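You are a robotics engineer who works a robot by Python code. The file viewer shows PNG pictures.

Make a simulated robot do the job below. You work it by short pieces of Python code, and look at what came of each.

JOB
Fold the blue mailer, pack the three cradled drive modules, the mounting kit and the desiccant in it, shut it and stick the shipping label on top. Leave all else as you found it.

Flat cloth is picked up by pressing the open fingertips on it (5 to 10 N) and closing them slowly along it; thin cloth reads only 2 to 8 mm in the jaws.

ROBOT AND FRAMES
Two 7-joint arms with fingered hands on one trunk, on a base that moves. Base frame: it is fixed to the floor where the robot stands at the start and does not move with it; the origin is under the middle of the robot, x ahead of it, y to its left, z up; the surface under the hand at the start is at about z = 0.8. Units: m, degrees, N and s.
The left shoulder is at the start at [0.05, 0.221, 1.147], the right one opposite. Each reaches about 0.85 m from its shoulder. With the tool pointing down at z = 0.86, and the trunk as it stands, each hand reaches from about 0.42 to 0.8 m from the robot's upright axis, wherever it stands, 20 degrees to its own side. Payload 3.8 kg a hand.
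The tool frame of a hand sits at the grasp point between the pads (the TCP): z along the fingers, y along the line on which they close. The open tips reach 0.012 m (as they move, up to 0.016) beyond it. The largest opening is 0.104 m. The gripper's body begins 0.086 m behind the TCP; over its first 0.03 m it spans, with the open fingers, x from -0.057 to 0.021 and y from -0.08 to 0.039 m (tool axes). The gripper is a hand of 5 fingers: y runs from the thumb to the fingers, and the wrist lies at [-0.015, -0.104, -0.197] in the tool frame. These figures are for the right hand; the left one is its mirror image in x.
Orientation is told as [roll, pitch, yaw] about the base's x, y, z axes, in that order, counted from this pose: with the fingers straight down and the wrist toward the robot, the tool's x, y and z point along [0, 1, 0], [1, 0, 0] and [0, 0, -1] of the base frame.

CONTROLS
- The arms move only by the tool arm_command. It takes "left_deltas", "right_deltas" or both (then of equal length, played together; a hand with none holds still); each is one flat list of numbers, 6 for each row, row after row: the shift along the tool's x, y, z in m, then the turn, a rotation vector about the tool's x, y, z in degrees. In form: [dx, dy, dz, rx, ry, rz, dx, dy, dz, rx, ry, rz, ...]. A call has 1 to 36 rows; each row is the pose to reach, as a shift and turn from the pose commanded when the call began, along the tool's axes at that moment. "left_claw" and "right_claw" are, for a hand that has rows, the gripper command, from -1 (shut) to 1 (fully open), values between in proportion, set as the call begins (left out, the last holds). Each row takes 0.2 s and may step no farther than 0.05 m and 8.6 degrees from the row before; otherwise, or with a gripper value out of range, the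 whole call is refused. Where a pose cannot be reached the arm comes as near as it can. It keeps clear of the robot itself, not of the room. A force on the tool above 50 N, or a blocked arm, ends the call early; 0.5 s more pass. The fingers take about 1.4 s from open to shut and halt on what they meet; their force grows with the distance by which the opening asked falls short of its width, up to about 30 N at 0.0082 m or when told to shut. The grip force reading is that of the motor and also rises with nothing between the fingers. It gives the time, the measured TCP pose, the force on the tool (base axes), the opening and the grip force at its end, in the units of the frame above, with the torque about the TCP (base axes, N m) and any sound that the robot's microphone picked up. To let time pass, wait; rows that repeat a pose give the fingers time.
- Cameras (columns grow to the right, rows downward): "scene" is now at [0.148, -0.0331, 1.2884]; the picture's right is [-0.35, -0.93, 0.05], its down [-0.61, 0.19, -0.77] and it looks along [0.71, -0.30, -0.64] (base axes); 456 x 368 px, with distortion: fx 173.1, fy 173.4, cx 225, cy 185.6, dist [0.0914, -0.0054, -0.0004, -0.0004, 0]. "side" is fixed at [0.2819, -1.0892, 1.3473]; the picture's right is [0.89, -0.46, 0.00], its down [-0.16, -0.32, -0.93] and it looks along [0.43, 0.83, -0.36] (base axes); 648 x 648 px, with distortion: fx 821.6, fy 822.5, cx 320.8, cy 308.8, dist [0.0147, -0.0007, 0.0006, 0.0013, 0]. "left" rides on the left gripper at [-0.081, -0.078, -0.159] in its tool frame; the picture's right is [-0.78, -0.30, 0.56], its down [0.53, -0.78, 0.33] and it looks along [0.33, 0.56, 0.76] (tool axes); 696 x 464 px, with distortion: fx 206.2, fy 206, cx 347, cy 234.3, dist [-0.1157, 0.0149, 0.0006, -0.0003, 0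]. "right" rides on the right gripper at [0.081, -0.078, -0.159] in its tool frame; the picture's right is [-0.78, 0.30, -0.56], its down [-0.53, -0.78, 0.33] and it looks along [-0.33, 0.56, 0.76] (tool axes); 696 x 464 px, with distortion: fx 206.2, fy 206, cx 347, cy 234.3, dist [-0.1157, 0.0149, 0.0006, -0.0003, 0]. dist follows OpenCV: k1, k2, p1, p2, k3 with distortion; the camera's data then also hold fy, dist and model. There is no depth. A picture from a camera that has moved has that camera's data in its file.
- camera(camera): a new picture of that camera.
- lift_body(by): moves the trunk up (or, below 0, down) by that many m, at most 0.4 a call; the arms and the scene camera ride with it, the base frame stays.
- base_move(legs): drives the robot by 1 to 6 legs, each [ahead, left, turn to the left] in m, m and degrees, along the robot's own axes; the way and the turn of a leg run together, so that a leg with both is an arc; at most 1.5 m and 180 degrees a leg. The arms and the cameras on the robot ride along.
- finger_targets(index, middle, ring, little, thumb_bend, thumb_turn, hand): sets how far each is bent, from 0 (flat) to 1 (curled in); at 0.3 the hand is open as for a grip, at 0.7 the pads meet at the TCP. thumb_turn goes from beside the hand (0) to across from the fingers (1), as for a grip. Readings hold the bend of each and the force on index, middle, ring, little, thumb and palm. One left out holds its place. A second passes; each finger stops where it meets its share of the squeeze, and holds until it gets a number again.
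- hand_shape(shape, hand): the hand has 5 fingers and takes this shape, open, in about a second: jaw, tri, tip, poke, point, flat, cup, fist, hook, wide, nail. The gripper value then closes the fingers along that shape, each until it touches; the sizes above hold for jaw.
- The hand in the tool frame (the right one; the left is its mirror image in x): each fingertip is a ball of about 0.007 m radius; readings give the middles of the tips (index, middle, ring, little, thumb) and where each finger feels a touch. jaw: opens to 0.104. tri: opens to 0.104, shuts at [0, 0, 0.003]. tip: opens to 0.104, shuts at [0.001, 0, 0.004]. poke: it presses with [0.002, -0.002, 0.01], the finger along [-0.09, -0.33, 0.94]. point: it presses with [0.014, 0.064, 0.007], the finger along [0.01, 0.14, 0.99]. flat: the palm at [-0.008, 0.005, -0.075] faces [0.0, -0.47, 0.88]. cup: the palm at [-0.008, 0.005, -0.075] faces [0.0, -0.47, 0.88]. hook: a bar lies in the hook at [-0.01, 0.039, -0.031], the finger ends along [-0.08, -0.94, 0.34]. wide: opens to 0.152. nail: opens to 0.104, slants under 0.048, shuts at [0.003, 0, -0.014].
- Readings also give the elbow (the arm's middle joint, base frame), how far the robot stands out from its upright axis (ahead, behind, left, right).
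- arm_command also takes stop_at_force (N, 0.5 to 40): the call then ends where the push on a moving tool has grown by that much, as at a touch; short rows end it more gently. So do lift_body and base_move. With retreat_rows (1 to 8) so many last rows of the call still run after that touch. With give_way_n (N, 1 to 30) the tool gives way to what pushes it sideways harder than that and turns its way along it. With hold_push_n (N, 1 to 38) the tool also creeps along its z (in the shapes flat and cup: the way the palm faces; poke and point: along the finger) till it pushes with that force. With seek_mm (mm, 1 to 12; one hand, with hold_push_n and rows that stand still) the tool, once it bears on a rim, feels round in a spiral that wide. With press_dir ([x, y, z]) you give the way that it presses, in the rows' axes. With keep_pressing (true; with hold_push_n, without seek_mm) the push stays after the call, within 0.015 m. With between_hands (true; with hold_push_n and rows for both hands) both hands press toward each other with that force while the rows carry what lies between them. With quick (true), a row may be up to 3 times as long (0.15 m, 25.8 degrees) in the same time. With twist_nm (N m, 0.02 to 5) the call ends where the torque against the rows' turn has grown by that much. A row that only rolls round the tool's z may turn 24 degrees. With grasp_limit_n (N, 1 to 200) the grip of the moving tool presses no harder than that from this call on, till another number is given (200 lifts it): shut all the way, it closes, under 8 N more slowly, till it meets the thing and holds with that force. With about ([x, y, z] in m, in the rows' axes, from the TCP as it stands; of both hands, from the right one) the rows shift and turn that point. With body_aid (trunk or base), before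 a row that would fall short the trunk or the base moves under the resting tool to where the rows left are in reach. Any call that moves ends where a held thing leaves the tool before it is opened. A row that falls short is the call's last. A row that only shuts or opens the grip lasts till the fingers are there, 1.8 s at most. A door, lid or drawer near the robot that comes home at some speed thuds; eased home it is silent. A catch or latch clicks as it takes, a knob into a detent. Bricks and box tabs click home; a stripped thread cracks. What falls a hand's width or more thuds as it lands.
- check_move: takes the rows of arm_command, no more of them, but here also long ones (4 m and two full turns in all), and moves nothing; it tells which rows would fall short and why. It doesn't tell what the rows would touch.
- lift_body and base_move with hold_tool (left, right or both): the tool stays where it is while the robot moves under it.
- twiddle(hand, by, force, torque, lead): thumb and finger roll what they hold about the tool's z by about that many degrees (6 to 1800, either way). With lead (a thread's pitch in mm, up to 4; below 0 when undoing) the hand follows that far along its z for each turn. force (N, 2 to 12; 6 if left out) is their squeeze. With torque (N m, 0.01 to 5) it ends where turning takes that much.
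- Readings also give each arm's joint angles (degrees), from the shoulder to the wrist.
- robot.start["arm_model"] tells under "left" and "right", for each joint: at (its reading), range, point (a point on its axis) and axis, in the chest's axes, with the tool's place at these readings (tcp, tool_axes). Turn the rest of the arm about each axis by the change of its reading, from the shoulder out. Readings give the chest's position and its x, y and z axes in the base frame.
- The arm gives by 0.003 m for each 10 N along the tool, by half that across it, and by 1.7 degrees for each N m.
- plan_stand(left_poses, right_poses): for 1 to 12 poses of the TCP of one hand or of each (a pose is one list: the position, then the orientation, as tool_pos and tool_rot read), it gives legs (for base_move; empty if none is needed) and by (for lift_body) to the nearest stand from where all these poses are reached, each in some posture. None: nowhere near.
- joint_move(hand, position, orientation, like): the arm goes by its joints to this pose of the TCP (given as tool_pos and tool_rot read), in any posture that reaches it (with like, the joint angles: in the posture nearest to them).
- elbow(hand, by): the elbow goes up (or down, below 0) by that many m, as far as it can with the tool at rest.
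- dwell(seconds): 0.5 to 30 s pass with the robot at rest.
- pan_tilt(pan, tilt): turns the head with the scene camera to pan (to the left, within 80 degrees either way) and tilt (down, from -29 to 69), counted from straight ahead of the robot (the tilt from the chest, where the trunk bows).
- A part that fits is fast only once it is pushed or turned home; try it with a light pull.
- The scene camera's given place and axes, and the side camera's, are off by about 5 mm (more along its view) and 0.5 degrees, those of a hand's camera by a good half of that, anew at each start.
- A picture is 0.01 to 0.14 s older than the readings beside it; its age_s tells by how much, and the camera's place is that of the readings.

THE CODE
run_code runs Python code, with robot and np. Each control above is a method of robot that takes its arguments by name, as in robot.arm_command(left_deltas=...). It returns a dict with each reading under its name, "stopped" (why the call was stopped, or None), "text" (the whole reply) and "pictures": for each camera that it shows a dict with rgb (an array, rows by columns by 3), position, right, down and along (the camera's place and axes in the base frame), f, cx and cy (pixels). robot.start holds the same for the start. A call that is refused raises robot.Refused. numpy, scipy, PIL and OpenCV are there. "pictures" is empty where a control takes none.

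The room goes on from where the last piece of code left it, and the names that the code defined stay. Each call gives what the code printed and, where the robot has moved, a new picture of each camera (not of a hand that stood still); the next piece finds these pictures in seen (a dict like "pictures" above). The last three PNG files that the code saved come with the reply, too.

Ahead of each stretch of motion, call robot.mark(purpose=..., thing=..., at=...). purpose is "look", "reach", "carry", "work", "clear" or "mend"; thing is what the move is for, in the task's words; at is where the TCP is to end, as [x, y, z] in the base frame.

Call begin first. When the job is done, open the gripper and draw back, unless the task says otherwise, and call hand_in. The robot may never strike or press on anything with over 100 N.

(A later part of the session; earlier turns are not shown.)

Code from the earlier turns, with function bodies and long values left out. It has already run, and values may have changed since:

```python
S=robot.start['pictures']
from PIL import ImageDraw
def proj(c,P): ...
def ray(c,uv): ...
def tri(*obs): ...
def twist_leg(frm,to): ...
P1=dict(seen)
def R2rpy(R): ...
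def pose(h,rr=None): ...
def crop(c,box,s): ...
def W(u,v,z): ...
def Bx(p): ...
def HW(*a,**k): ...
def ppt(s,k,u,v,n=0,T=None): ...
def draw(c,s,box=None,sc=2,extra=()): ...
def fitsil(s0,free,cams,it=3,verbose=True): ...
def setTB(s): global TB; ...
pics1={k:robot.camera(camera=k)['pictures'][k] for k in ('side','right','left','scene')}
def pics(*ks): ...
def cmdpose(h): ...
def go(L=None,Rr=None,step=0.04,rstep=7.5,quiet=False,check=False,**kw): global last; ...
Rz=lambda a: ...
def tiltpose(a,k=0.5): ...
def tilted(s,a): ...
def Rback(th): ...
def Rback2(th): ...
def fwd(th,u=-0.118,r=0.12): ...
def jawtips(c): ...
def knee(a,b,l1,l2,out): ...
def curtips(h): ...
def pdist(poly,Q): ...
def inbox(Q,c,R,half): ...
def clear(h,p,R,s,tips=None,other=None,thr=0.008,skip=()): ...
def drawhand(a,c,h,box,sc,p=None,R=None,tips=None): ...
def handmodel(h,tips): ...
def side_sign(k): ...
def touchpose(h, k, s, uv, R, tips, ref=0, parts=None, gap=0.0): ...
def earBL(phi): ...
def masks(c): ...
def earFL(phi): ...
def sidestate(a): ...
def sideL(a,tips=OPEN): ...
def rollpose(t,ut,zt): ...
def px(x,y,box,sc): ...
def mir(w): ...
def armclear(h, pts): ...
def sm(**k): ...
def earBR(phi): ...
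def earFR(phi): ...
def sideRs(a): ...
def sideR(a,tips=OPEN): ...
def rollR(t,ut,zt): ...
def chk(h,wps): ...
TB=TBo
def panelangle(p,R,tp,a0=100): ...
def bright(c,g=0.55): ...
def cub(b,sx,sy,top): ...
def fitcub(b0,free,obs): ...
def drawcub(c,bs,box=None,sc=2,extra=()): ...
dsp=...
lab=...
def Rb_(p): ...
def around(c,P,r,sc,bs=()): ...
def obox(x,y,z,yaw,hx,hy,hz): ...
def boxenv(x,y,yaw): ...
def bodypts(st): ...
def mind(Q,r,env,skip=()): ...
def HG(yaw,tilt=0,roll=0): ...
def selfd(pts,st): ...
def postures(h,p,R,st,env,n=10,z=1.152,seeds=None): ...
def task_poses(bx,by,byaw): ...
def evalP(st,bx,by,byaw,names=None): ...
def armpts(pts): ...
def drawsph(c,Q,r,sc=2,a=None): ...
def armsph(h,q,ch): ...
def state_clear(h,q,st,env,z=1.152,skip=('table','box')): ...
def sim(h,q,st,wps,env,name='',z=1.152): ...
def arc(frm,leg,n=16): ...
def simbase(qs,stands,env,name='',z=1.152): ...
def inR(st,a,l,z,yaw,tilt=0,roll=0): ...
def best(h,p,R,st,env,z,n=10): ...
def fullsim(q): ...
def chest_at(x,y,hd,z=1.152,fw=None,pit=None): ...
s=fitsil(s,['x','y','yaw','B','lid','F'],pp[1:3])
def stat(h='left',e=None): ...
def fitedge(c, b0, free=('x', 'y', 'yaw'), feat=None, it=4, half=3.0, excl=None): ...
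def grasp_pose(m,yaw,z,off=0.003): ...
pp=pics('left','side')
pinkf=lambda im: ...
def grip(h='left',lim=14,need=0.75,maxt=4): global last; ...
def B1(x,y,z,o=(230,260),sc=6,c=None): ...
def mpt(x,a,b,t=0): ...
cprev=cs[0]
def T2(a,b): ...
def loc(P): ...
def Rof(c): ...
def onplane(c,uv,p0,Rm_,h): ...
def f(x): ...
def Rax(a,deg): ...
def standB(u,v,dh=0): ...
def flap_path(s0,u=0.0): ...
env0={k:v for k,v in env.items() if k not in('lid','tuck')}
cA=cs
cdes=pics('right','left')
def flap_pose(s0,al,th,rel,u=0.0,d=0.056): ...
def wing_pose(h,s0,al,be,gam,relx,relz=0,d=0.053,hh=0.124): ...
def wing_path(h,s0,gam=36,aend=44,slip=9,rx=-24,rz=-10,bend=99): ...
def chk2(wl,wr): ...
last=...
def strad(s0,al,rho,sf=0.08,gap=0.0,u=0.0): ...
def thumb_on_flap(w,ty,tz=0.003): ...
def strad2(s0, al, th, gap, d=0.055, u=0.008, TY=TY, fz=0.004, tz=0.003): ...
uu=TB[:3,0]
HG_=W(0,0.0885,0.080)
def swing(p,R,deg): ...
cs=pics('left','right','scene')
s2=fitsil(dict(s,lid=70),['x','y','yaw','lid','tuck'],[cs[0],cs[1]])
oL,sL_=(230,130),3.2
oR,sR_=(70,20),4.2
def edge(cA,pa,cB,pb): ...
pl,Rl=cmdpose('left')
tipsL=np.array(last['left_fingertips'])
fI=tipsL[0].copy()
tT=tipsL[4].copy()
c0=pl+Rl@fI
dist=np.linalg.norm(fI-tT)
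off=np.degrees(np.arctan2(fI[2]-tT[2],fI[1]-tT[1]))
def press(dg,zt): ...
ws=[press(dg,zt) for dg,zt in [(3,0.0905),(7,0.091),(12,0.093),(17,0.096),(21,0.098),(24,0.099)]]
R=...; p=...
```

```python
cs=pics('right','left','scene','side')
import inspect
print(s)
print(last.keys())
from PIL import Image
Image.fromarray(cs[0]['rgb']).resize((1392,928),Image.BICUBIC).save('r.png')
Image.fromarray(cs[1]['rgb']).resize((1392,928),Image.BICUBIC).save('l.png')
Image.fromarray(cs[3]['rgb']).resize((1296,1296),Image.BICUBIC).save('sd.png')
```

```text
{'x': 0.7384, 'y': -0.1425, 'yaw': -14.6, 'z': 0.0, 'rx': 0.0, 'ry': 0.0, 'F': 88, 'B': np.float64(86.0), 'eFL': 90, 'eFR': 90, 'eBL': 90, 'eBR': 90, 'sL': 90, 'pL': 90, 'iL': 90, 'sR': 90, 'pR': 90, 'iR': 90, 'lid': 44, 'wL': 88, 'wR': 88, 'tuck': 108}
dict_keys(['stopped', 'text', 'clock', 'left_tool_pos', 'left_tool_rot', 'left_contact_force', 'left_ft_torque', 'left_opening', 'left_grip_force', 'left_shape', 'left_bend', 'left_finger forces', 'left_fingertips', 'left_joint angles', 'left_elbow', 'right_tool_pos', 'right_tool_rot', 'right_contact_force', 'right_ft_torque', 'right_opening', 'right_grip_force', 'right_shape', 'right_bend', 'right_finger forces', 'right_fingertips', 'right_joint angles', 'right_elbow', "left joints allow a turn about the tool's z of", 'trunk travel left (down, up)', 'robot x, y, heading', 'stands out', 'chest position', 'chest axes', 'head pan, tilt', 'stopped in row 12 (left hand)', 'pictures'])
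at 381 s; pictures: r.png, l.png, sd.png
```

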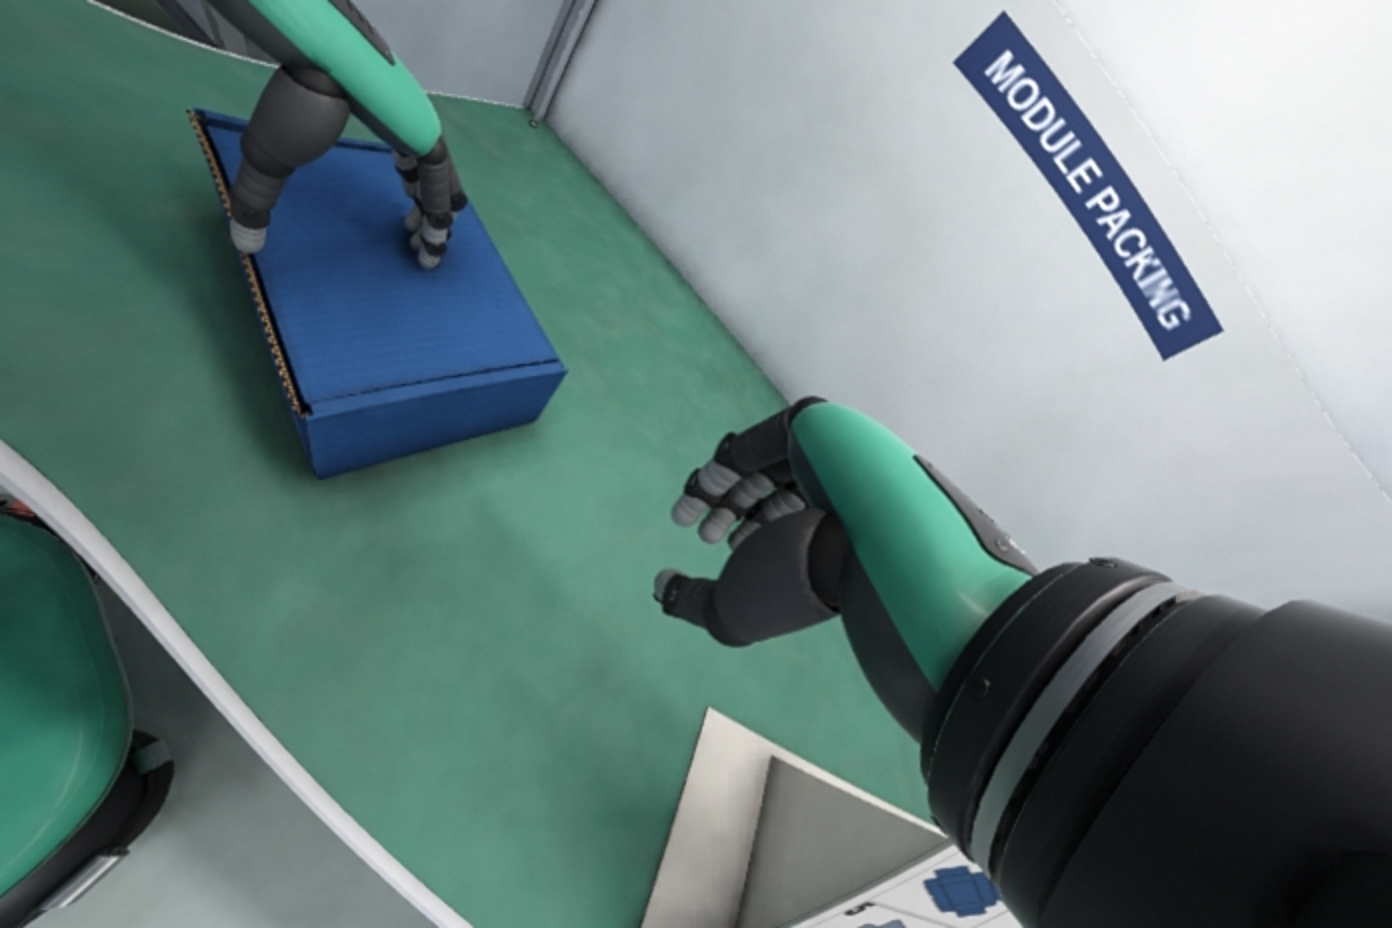

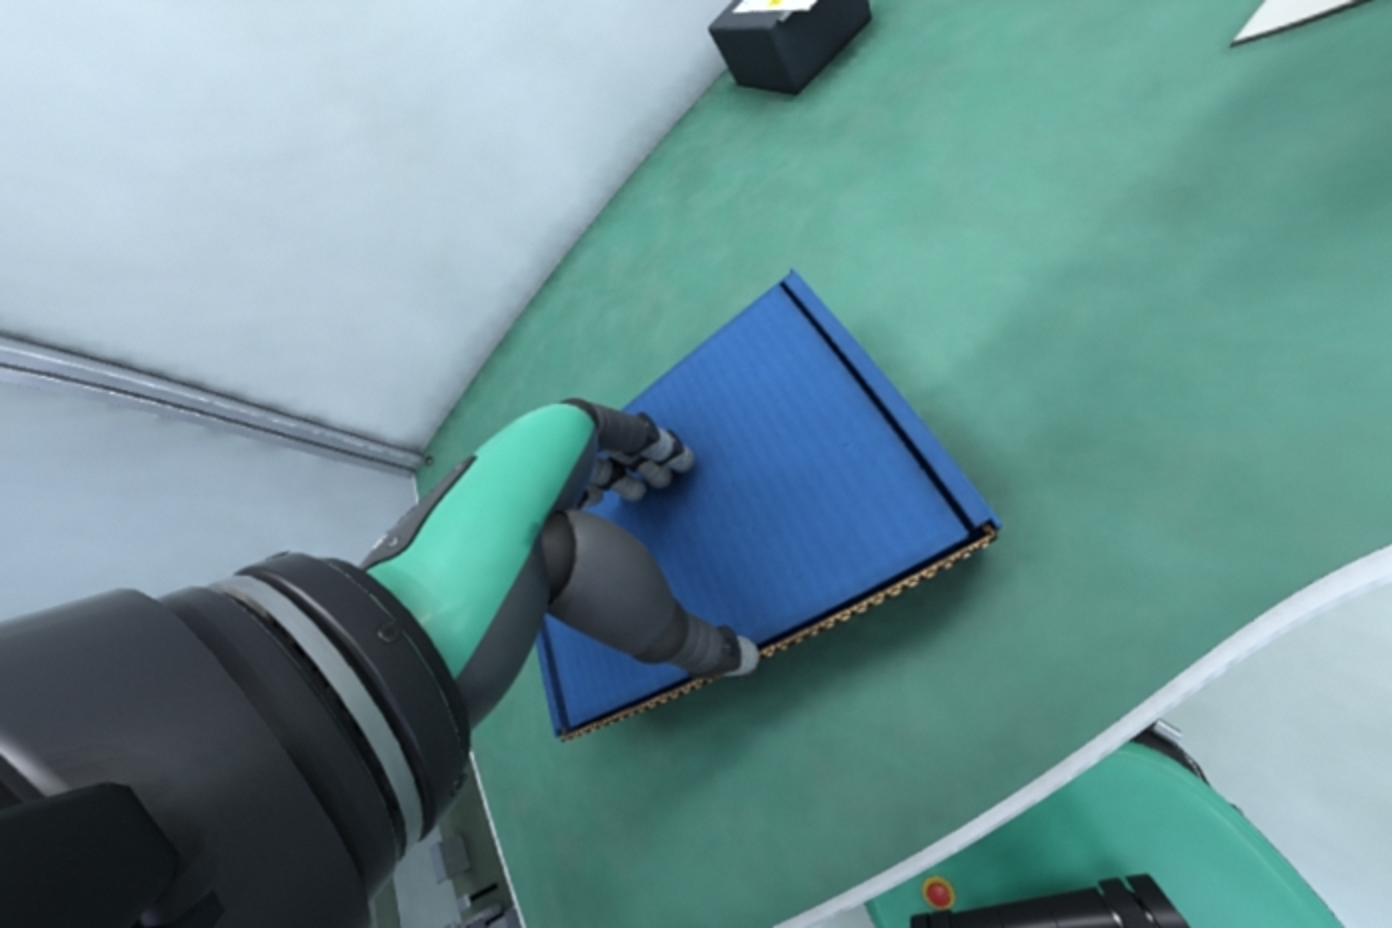

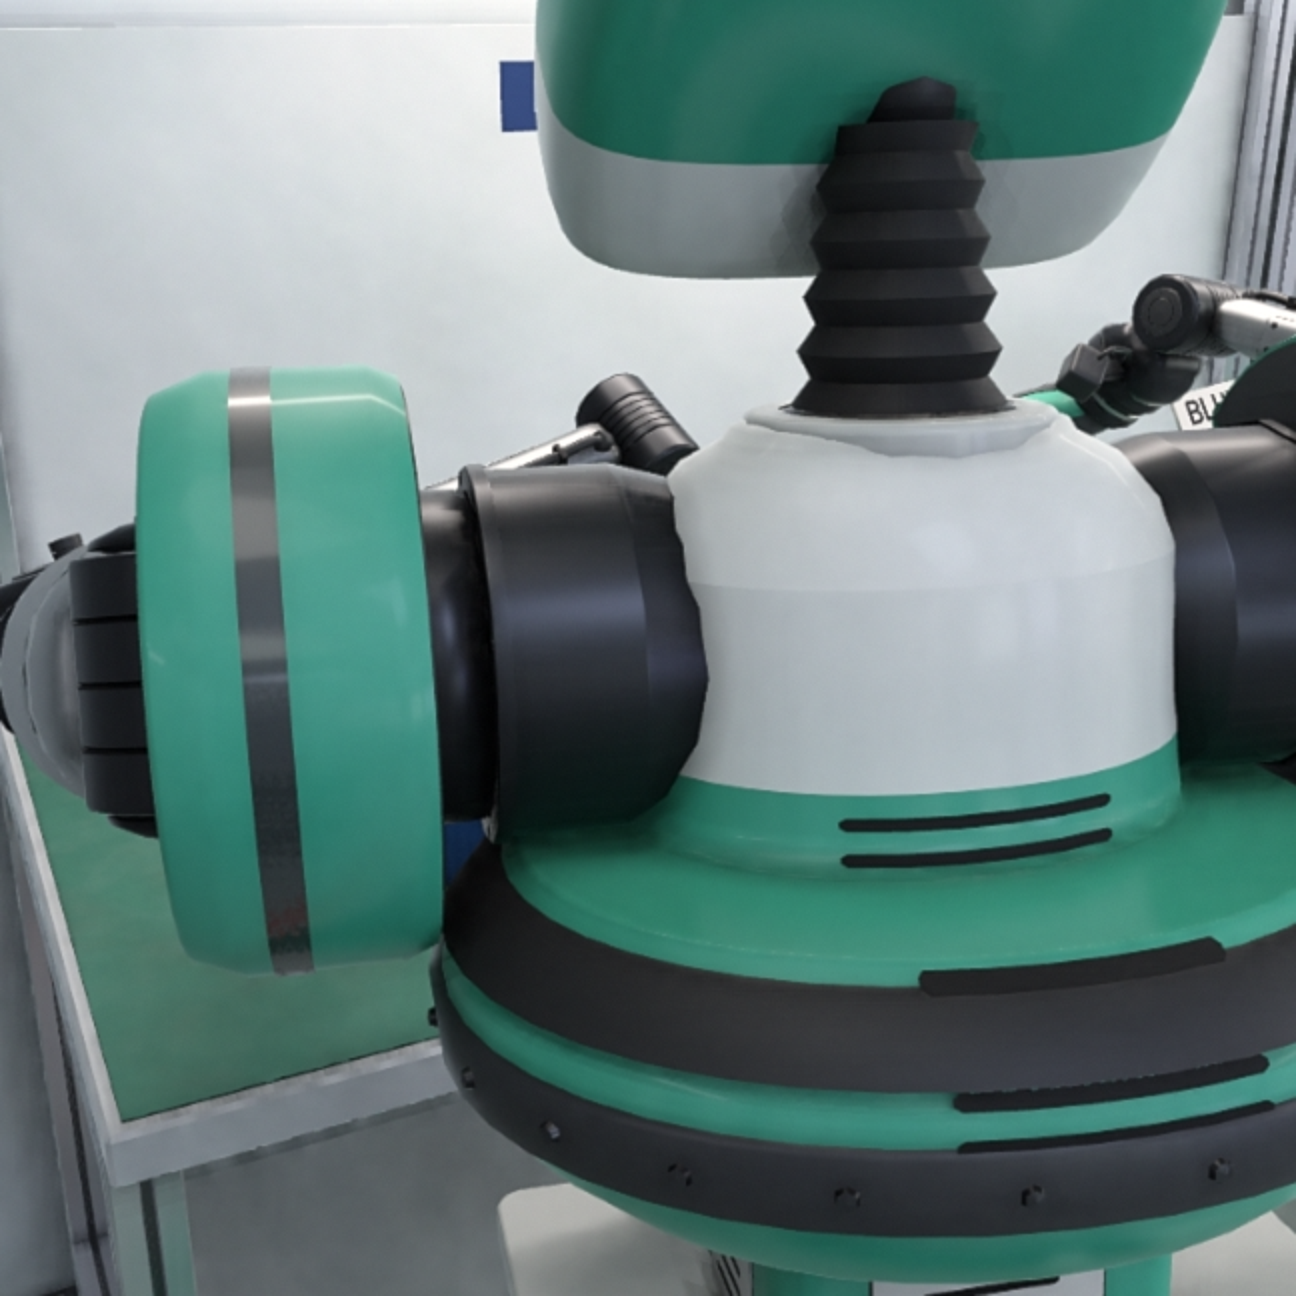

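```python
cR,cL,cS=cs[0],cs[1],cs[2]
a=crop(cR,(80,40,300,250),6); 
print(type(a))
def sv(im,n):
    (im if hasattr(im,'save') else Image.fromarray(im)).save(n)
sv(a,'a.png')
sv(crop(cL,(260,120,520,380),5),'b.png')
sv(crop(cS,(0,0,456,368),3),'c.png')
print(last['text'])
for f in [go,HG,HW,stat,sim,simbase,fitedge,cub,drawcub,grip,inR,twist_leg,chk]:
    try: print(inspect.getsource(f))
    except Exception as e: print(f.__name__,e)
print(env0, lab, dsp)
```

```text
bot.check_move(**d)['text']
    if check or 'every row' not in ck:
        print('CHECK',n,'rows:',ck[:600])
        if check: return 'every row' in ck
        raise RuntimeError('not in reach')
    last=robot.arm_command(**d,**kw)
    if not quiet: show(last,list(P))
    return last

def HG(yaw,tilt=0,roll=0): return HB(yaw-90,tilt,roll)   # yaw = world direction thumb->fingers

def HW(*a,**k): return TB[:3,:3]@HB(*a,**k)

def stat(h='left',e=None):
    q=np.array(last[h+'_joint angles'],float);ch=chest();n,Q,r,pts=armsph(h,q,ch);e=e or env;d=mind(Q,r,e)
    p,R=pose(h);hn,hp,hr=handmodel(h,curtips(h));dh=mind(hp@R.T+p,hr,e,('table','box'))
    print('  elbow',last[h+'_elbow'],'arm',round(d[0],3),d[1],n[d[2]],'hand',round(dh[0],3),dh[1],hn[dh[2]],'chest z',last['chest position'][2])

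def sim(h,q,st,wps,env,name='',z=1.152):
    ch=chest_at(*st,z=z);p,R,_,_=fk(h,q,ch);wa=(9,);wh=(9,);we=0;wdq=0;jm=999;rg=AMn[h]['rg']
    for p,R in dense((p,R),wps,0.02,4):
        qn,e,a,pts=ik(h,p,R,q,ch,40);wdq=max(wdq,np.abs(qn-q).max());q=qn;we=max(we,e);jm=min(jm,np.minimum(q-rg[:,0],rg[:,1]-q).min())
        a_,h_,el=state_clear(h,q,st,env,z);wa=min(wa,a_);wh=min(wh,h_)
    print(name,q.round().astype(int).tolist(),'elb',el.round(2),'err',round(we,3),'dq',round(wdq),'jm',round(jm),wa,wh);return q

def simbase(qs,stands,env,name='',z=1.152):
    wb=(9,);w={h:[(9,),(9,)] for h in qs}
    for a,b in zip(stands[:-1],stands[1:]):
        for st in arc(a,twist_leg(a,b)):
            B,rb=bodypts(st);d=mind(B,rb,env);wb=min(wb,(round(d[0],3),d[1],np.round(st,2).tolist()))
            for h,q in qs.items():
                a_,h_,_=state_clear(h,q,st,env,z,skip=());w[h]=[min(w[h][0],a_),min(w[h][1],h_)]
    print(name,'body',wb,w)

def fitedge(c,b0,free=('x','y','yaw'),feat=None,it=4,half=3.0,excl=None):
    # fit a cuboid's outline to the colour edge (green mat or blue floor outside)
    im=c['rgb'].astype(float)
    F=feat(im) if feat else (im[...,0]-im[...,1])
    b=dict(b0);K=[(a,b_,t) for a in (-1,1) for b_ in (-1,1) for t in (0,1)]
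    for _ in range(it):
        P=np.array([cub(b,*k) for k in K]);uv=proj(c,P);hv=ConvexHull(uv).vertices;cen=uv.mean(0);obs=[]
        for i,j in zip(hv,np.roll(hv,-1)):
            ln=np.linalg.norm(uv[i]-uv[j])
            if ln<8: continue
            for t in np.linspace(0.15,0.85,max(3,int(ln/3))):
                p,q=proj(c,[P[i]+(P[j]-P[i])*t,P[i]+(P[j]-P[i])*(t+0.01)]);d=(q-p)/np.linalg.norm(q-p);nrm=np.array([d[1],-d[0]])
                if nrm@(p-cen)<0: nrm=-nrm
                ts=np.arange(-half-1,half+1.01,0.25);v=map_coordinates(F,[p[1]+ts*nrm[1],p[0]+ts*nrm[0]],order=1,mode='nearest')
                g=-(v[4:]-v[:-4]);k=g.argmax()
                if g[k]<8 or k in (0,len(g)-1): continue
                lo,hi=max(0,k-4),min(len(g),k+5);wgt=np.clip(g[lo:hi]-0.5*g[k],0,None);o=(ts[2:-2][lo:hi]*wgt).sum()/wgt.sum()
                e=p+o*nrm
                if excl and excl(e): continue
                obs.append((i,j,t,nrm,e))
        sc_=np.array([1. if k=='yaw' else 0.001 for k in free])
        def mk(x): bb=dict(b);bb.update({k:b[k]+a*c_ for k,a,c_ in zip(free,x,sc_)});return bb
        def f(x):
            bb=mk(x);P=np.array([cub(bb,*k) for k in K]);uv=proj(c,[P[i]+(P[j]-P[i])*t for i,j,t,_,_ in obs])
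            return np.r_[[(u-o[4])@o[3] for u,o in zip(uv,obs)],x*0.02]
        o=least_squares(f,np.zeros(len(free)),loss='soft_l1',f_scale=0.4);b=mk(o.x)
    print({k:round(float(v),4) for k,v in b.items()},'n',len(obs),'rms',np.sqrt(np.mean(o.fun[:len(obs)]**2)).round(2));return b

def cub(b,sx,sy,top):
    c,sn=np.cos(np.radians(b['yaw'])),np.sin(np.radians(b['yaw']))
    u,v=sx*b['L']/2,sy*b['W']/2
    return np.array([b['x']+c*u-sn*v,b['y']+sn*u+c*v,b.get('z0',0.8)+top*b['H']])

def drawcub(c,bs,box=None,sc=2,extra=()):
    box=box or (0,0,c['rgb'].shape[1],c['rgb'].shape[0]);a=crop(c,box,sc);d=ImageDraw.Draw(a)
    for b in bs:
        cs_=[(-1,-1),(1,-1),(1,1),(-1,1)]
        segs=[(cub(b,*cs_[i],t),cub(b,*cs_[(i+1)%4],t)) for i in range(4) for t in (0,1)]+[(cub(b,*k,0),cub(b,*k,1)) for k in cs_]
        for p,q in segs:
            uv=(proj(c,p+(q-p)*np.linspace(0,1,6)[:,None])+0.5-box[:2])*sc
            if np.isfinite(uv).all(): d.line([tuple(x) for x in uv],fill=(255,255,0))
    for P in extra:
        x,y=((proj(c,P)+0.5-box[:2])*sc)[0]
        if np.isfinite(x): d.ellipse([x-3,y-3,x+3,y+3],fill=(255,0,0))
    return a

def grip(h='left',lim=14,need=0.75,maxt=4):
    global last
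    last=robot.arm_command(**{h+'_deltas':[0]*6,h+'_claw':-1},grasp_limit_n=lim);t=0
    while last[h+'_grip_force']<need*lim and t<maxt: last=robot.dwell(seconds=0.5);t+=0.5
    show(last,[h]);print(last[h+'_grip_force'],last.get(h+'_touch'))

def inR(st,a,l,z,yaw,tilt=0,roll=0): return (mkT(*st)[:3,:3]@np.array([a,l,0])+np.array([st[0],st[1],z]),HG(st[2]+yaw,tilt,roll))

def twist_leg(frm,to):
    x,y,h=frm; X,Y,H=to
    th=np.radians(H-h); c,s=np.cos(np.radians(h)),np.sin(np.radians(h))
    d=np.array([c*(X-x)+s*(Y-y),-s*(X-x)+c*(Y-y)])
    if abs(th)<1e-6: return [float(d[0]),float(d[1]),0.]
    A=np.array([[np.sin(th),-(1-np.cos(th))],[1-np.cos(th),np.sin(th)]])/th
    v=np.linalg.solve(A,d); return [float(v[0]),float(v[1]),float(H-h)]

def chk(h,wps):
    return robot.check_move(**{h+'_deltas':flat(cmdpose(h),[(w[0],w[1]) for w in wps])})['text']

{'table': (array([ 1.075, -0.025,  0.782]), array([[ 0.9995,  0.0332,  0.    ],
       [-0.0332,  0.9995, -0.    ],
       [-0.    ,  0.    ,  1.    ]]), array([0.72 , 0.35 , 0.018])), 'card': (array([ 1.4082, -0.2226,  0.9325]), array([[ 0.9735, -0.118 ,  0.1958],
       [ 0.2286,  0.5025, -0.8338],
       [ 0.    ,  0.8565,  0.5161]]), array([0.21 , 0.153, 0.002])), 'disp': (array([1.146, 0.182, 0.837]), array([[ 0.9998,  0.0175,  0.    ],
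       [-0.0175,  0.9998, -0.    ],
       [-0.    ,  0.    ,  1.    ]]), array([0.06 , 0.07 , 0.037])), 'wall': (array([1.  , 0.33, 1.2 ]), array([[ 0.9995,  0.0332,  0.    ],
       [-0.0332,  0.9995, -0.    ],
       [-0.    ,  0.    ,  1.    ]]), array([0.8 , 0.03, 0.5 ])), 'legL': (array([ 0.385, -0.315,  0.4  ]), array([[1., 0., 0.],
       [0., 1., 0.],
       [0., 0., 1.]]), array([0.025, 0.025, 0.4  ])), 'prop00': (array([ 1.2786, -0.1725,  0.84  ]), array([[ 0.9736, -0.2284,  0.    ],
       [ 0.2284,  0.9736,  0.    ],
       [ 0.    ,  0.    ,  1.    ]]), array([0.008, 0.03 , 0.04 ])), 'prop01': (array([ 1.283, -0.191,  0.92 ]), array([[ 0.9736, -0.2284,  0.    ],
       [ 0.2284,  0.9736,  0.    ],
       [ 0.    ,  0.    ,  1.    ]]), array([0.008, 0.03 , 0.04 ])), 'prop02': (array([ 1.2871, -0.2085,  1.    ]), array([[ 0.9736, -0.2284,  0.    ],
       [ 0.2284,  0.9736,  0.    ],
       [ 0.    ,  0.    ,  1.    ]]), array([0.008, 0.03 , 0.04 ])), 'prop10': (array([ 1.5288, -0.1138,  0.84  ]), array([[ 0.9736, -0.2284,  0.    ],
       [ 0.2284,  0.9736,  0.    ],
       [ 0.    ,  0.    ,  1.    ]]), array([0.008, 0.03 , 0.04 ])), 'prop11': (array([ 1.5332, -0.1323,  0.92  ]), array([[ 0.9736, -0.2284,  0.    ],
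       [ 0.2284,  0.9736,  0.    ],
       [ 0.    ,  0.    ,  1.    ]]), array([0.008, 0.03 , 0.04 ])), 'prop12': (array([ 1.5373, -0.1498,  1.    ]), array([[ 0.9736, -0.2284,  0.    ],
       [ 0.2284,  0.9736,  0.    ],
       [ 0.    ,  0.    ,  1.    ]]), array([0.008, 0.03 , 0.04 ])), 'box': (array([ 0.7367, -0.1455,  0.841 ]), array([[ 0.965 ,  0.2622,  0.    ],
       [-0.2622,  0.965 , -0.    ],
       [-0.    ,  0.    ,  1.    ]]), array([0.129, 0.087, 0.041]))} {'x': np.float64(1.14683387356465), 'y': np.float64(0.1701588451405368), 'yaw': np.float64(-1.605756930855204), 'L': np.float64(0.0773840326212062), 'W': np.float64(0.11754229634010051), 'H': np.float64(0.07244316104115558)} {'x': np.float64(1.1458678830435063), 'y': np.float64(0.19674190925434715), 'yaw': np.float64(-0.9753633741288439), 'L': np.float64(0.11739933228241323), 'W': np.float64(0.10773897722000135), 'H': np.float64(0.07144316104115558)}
at 381 s; pictures: a.png, b.png, c.png
```

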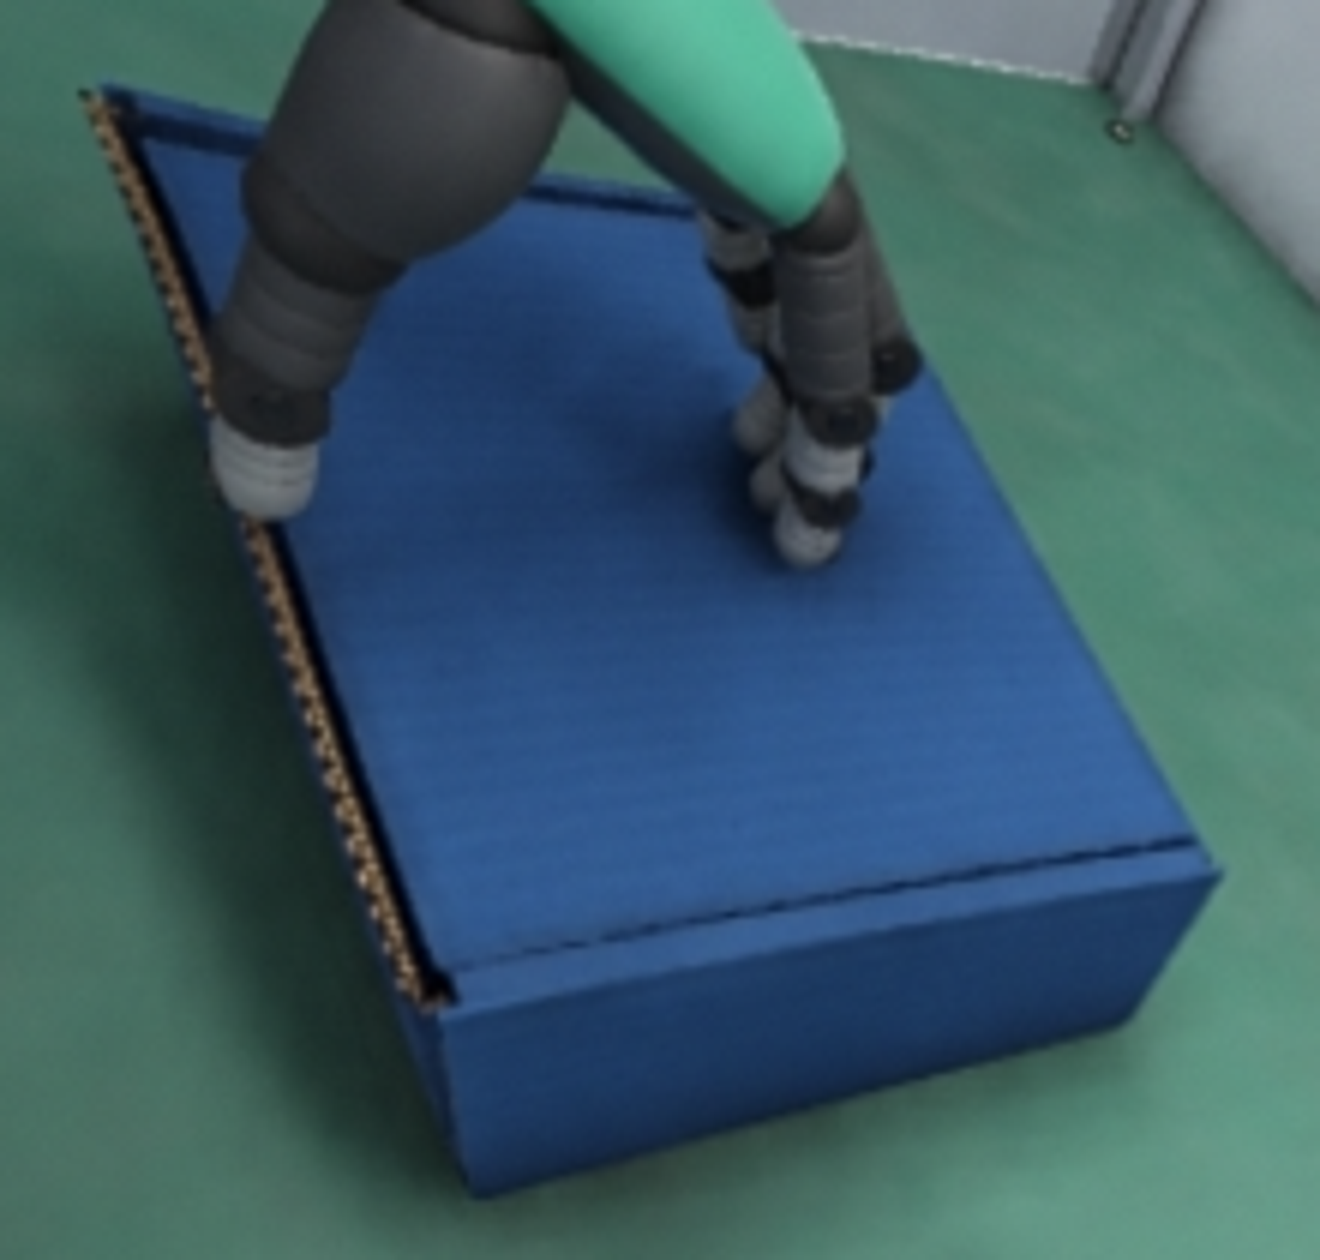

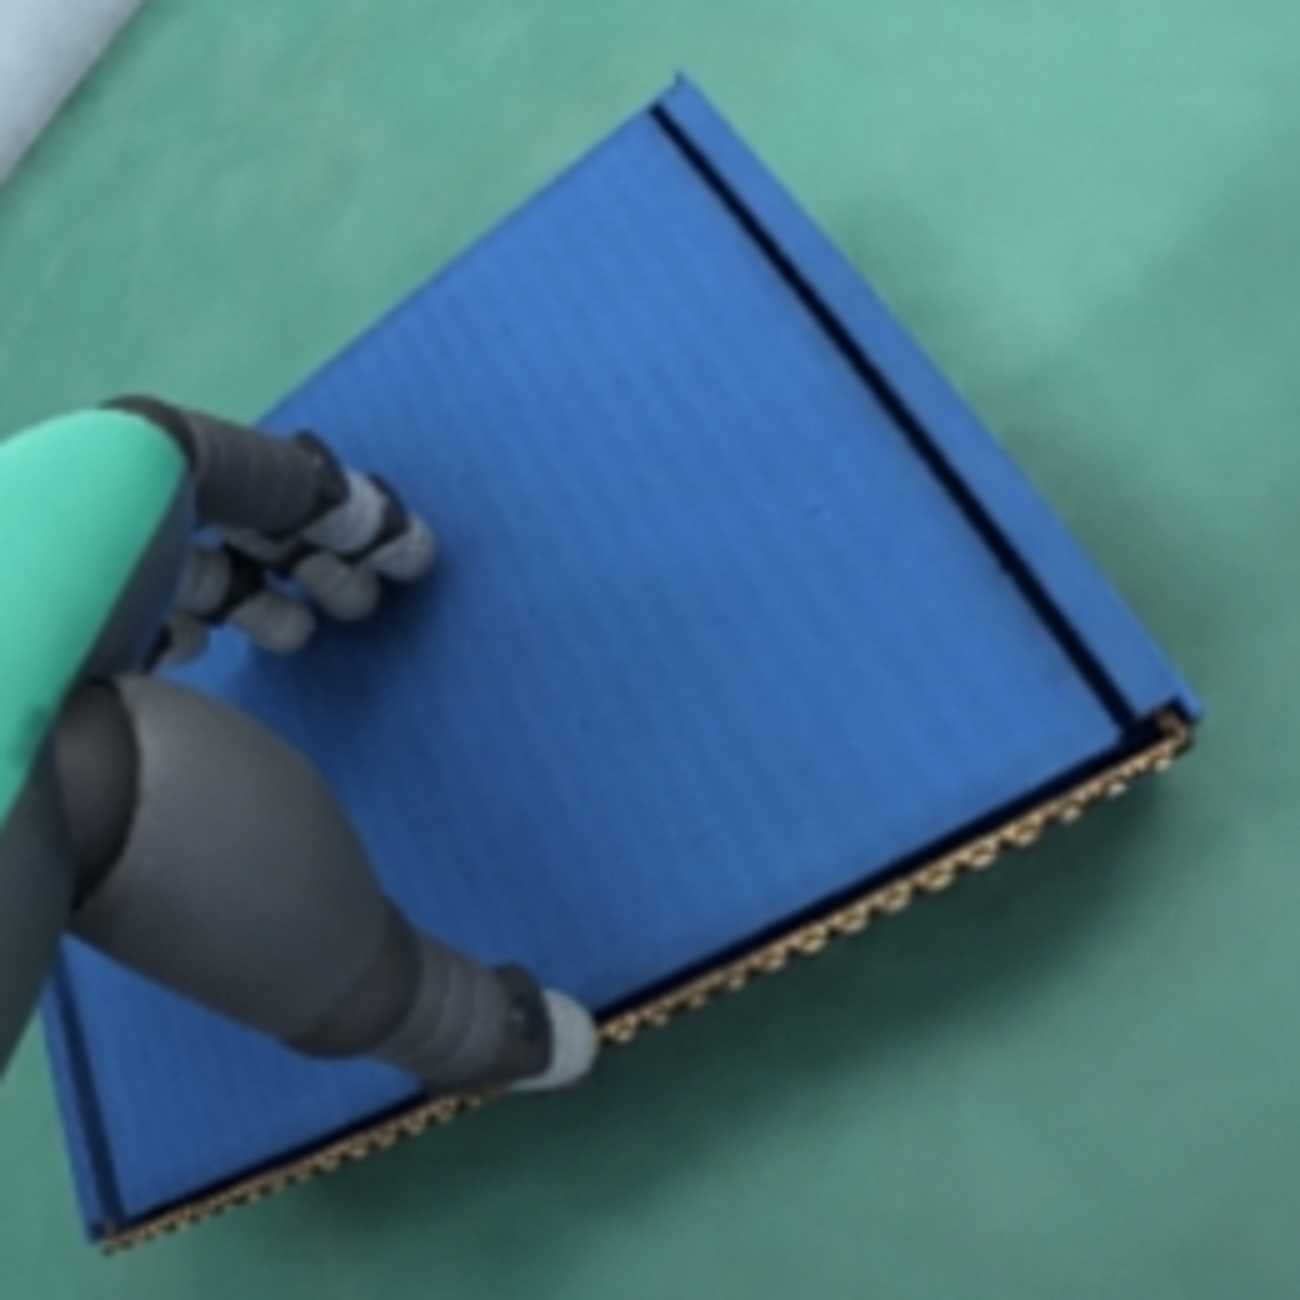

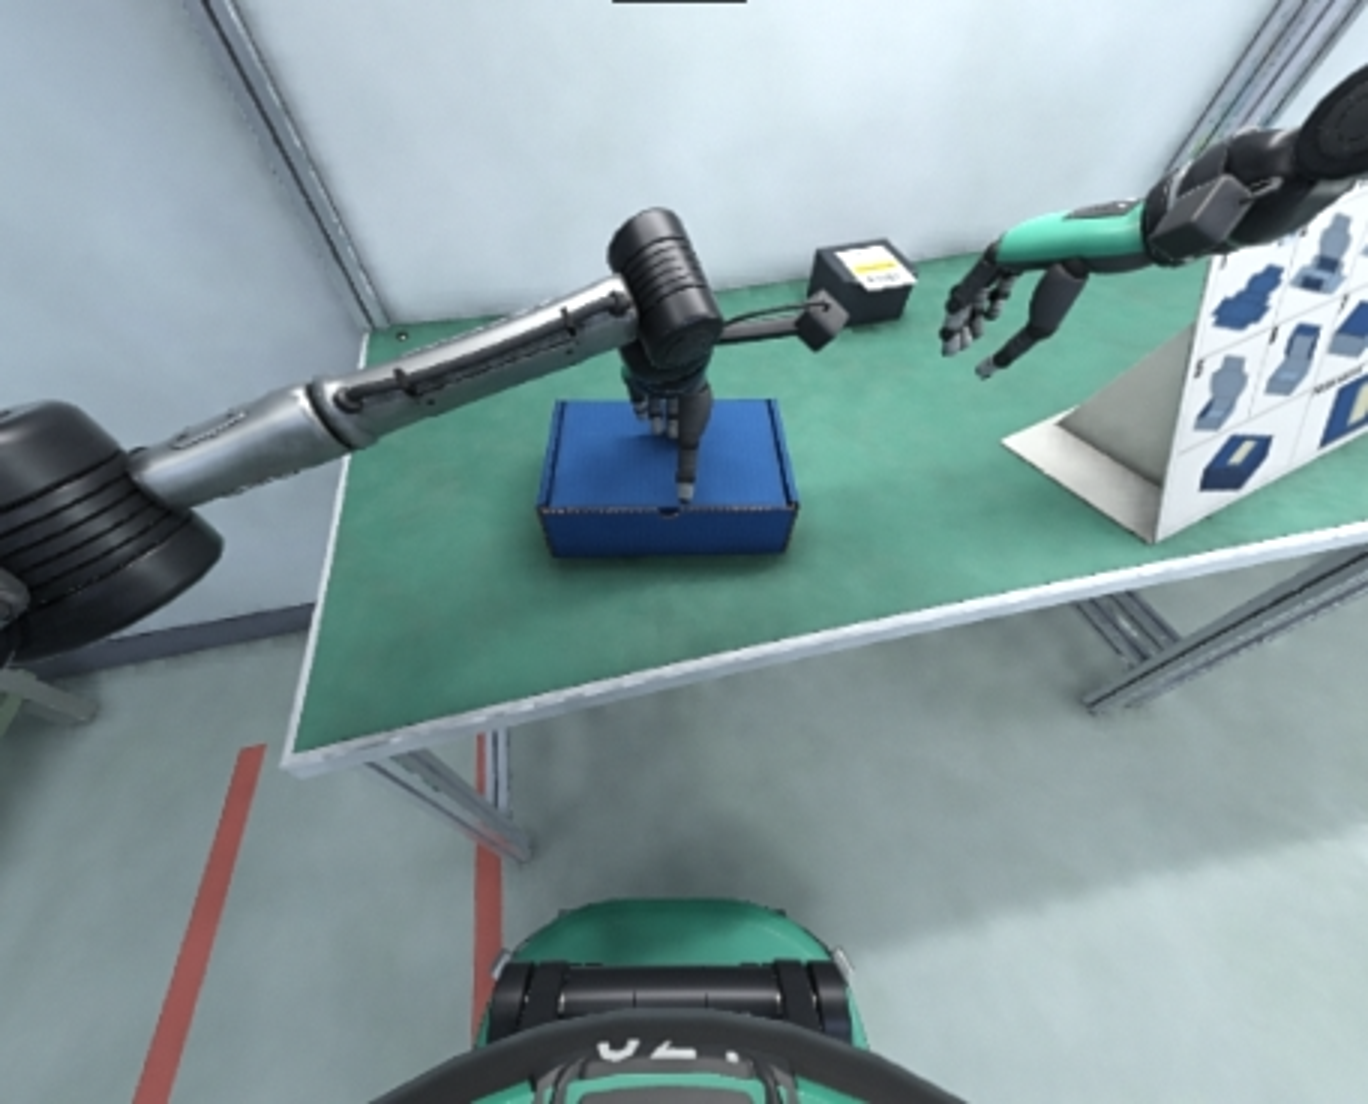

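```python
def t2(a,b):
    r=tri((cR,px(*a,(80,40),6)),(cL,px(*b,(260,120),5)))
    P=r[0] if isinstance(r,tuple) else r
    return np.round(Bx(P),4), (r[1] if isinstance(r,tuple) else None)
for n,a,b in [('lid FR',(440,970),(1118,735)),('wall FR',(440,1015),(1203,715)),('lid FL',(135,140),(125,1213)),('wall FL',(100,85),(88,1240)),('lid BR',(1188,835),(650,110)),('wall BR',(1225,872),(680,70))]:
    print(n,t2(a,b))
print(last['text'][:2500])
```

```text
lid FR (array([ 0.1164, -0.0798,  0.0702]), [array([ 1.1, -0.2]), array([0.7, 1.2])])
wall FR (array([ 0.1282, -0.0832,  0.074 ]), [array([ 0.6, -0.1]), array([0.4, 0.6])])
lid FL (array([-0.1201, -0.0825,  0.0724]), [array([2.9, 0.5]), array([0.6, 2.2])])
wall FL (array([-0.1314, -0.0849,  0.0757]), [array([2.5, 0.7]), array([0.4, 1.8])])
lid BR (array([0.1162, 0.0837, 0.0779]), [array([ 0.3, -0.2]), array([0.4, 0.4])])
wall BR (array([0.1274, 0.0904, 0.0754]), [array([ 0.3, -0.3]), array([0.4, 0.4])])
clock: 380.9
left_tool_pos: [0.7446, -0.1781, 0.8972]
left_tool_rot: [-0.2, 5.2, 75.2]
left_contact_force: [0.2, -0.3, 0.5]
left_ft_torque: [0.01, 0.0, -0.03]
left_opening: 0.0906
left_grip_force: 0.1
left_shape: wide
left_bend: [0.36, 0.36, 0.36, 0.36, 0.36, 0.98]
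left_finger forces: [0.0, 0.0, 0.1, 0.1, 0.0, 0.1]
left_fingertips: [[-0.0053, 0.0519, 0.0037], [0.0112, 0.0522, 0.0039], [0.0271, 0.0516, -0.0006], [0.0433, 0.052, -0.0164], [-0.0004, -0.0518, 0.0026]]
left_joint angles: [77.9, 20.2, -73.0, 93.6, 41.7, -88.2, 67.3]
left_elbow: [0.3861, -0.3176, 1.054]
right_tool_pos: [1.0222, -0.1953, 0.9714]
right_tool_rot: [0.0, -8.1, 110.1]
right_contact_force: [-0.3, -0.4, 0.4]
right_ft_torque: [-0.03, -0.02, 0.02]
right_opening: 0.019
right_grip_force: 0.1
right_shape: jaw
right_bend: [0.62, 0.62, 0.62, 0.62, 0.63, 1.0]
right_finger forces: [0.0, 0.0, 0.0, 0.1, 0.0, 0.1]
right_fingertips: [[0.0056, 0.0173, 0.0041], [-0.011, 0.0162, 0.0039], [-0.0268, 0.0194, 0.0003], [-0.0413, 0.02, -0.0133], [0.0012, -0.0195, 0.0038]]
right_joint angles: [92.3, 65.9, -81.1, 89.8, 98.6, -49.5, -15.6]
right_elbow: [1.1006, -0.6421, 1.1349]
left joints allow a turn about the tool's z of: [130.0, -100.0]
trunk travel left (down, up): [-0.223, 0.234]
robot x, y, heading: [0.5871, -0.7013, 74.7]
stands out: [0.668, 0.366, 0.364, 0.541]
chest position: [0.5914, -0.6938, 1.1504]
chest axes: [[0.2627, 0.9541, -0.1439], [-0.9641, 0.2655, 0.0001], [0.0383, 0.1387, 0.9896]]
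head pan, tilt: [0.0, 44.9]
stopped in row 12 (left hand): the held thing left the tool; the commanded pose is now the measured one
at 381 s; pictures: none, as the robot has not moved
```

```python
G=globals()
found=[]
def isc(v): return isinstance(v,dict) and 'rgb' in v and 'position' in v
for k,v in list(G.items()):
    if isc(v): found.append((k,v))
    elif isinstance(v,dict):
        for k2,v2 in v.items():
            if isc(v2): found.append((f'{k}[{k2!r}]',v2))
    elif isinstance(v,(list,tuple)):
        for i,v2 in enumerate(v):
            if isc(v2): found.append((f'{k}[{i}]',v2))
Pl=np.array([1.147,0.17,0.872])
for k,v in found:
    try:
        uv=proj(v,Pl)[0];d=np.linalg.norm(np.array(v['position'])-Pl)
        h,w=v['rgb'].shape[:2]
        if 0<uv[0]<w and 0<uv[1]<h: print(k,np.round(v['position'],2),(w,h),uv.round(),'px/cm',round(v['f']/d/100,1))
    except Exception as e: print(k,e)
```

```text
seen['scene'] [ 0.63 -0.57  1.27] (456, 368) [292.  89.] px/cm 1.8
seen['right'] [ 0.98 -0.32  1.12] (696, 464) [419. 231.] px/cm 3.6
seen['side'] [ 0.28 -1.09  1.35] (648, 648) [421. 258.] px/cm 5.1
S['scene'] [ 0.15 -0.03  1.29] (456, 368) [113. 135.] px/cm 1.6
S['left'] [0.46 0.06 1.1 ] (696, 464) [294. 102.] px/cm 2.8
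S['side'] [ 0.28 -1.09  1.35] (648, 648) [421. 258.] px/cm 5.1
P1['scene'] [ 0.95 -0.77  1.28] (456, 368) [269. 125.] px/cm 1.6
P1['right'] [ 1.08 -0.44  1.15] (696, 464) [407. 151.] px/cm 3.1
P1['side'] [ 0.28 -1.09  1.35] (648, 648) [421. 258.] px/cm 5.1
PC [ 1.38 -0.5   1.14] (696, 464) [140. 126.] px/cm 2.7
av [ 0.28 -1.09  1.35] (648, 648) [421. 258.] px/cm 5.1
sc [ 0.95 -0.77  1.28] (456, 368) [269. 125.] px/cm 1.7
pics1['side'] [ 0.28 -1.09  1.35] (648, 648) [421. 258.] px/cm 5.1
pics1['right'] [ 0.91 -0.3   0.97] (696, 464) [530. 269.] px/cm 3.9
pics1['left'] [ 0.81 -0.41  0.96] (696, 464) [424. 165.] px/cm 3.1
pics1['scene'] [ 0.9  -0.62  1.27] (456, 368) [310. 102.] px/cm 1.9
pp[0] [ 0.62 -0.22  1.15] (696, 464) [231. 239.] px/cm 2.9
pp[1] [ 0.28 -1.09  1.35] (648, 648) [421. 258.] px/cm 5.1
ps[0] [ 0.71 -0.62  1.27] (456, 368) [280.  87.] px/cm 1.7
ps[1] [ 0.5  -0.42  0.97] (696, 464) [265. 273.] px/cm 2.3
ps[2] [ 0.82 -0.42  0.97] (696, 464) [537. 253.] px/cm 3.0
cs[0] [ 0.98 -0.32  1.12] (696, 464) [419. 231.] px/cm 3.6
cs[2] [ 0.63 -0.57  1.27] (456, 368) [292.  89.] px/cm 1.8
cs[3] [ 0.28 -1.09  1.35] (648, 648) [421. 258.] px/cm 5.1
sd [ 0.28 -1.09  1.35] (648, 648) [421. 258.] px/cm 5.1
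sd2 [ 0.28 -1.09  1.35] (648, 648) [421. 258.] px/cm 5.1
sd1 [ 0.28 -1.09  1.35] (648, 648) [421. 258.] px/cm 5.1
cin[0] [ 0.79 -0.25  1.08] (696, 464) [418.  24.] px/cm 3.5
cin[1] [ 0.95 -0.3   1.09] (696, 464) [485. 455.] px/cm 3.7
sc_ [ 0.77 -0.48  1.27] (456, 368) [248. 102.] px/cm 2.0
cprev [ 0.83 -0.27  1.09] (696, 464) [398.  39.] px/cm 3.5
cA[1] [ 1.04 -0.35  1.12] (696, 464) [468. 288.] px/cm 3.5
cA[2] [ 0.77 -0.48  1.26] (456, 368) [248. 101.] px/cm 2.0
cdes[0] [ 0.68 -0.22  1.06] (696, 464) [460. 185.] px/cm 3.3
cdes[1] [ 0.46 -0.1   1.2 ] (696, 464) [479. 230.] px/cm 2.6
c1[0] [ 0.52 -0.33  1.05] (696, 464) [499. 396.] px/cm 2.5
c1[1] [ 0.78 -0.37  1.03] (696, 464) [327. 214.] px/cm 3.1
c1[2] [ 0.63 -0.57  1.27] (456, 368) [292.  88.] px/cm 1.8
cR [ 0.98 -0.32  1.12] (696, 464) [419. 231.] px/cm 3.6
cS [ 0.63 -0.57  1.27] (456, 368) [292.  89.] px/cm 1.8
G['PC'] [ 1.38 -0.5   1.14] (696, 464) [140. 126.] px/cm 2.7
G['av'] [ 0.28 -1.09  1.35] (648, 648) [421. 258.] px/cm 5.1
G['sc'] [ 0.95 -0.77  1.28] (456, 368) [269. 125.] px/cm 1.7
G['sd'] [ 0.28 -1.09  1.35] (648, 648) [421. 258.] px/cm 5.1
G['sd2'] [ 0.28 -1.09  1.35] (648, 648) [421. 258.] px/cm 5.1
G['sd1'] [ 0.28 -1.09  1.35] (648, 648) [421. 258.] px/cm 5.1
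G['sc_'] [ 0.77 -0.48  1.27] (456, 368) [248. 102.] px/cm 2.0
G['cprev'] [ 0.83 -0.27  1.09] (696, 464) [398.  39.] px/cm 3.5
G['cR'] [ 0.98 -0.32  1.12] (696, 464) [419. 231.] px/cm 3.6
G['cS'] [ 0.63 -0.57  1.27] (456, 368) [292.  89.] px/cm 1.8
at 381 s; pictures: none, as the robot has not moved
```

```python
ims=[]
for k,v in [('S side',S['side']),('pics1 right',pics1['right']),('pics1 left',pics1['left']),('cA1',cA[1]),('cprev',cprev),('cdes0',cdes[0]),('pp0',pp[0]),('P1r',P1['right'])]:
    u,w=proj(v,Pl)[0];d=np.linalg.norm(np.array(v['position'])-Pl);r=int(v['f']/d*0.12)
    bx=(int(u-r),int(w-r*0.8),int(u+r),int(w+r*1.2))
    im=Image.fromarray(v['rgb']).crop(bx).resize((480,480),Image.BICUBIC);ImageDraw.Draw(im).text((4,4),k,fill=(255,255,0));ims.append(im)
o=Image.new('RGB',(1920,960))
for i,im in enumerate(ims): o.paste(im,((i%4)*480,(i//4)*480))
o.save('a.png')
v=S['side'];u,w=proj(v,Pl)[0]
sv(crop(v,(int(u-55),int(w-35),int(u+55),int(w+55)),12),'b.png')
```

```text
at 381 s; pictures: a.png, b.png
```

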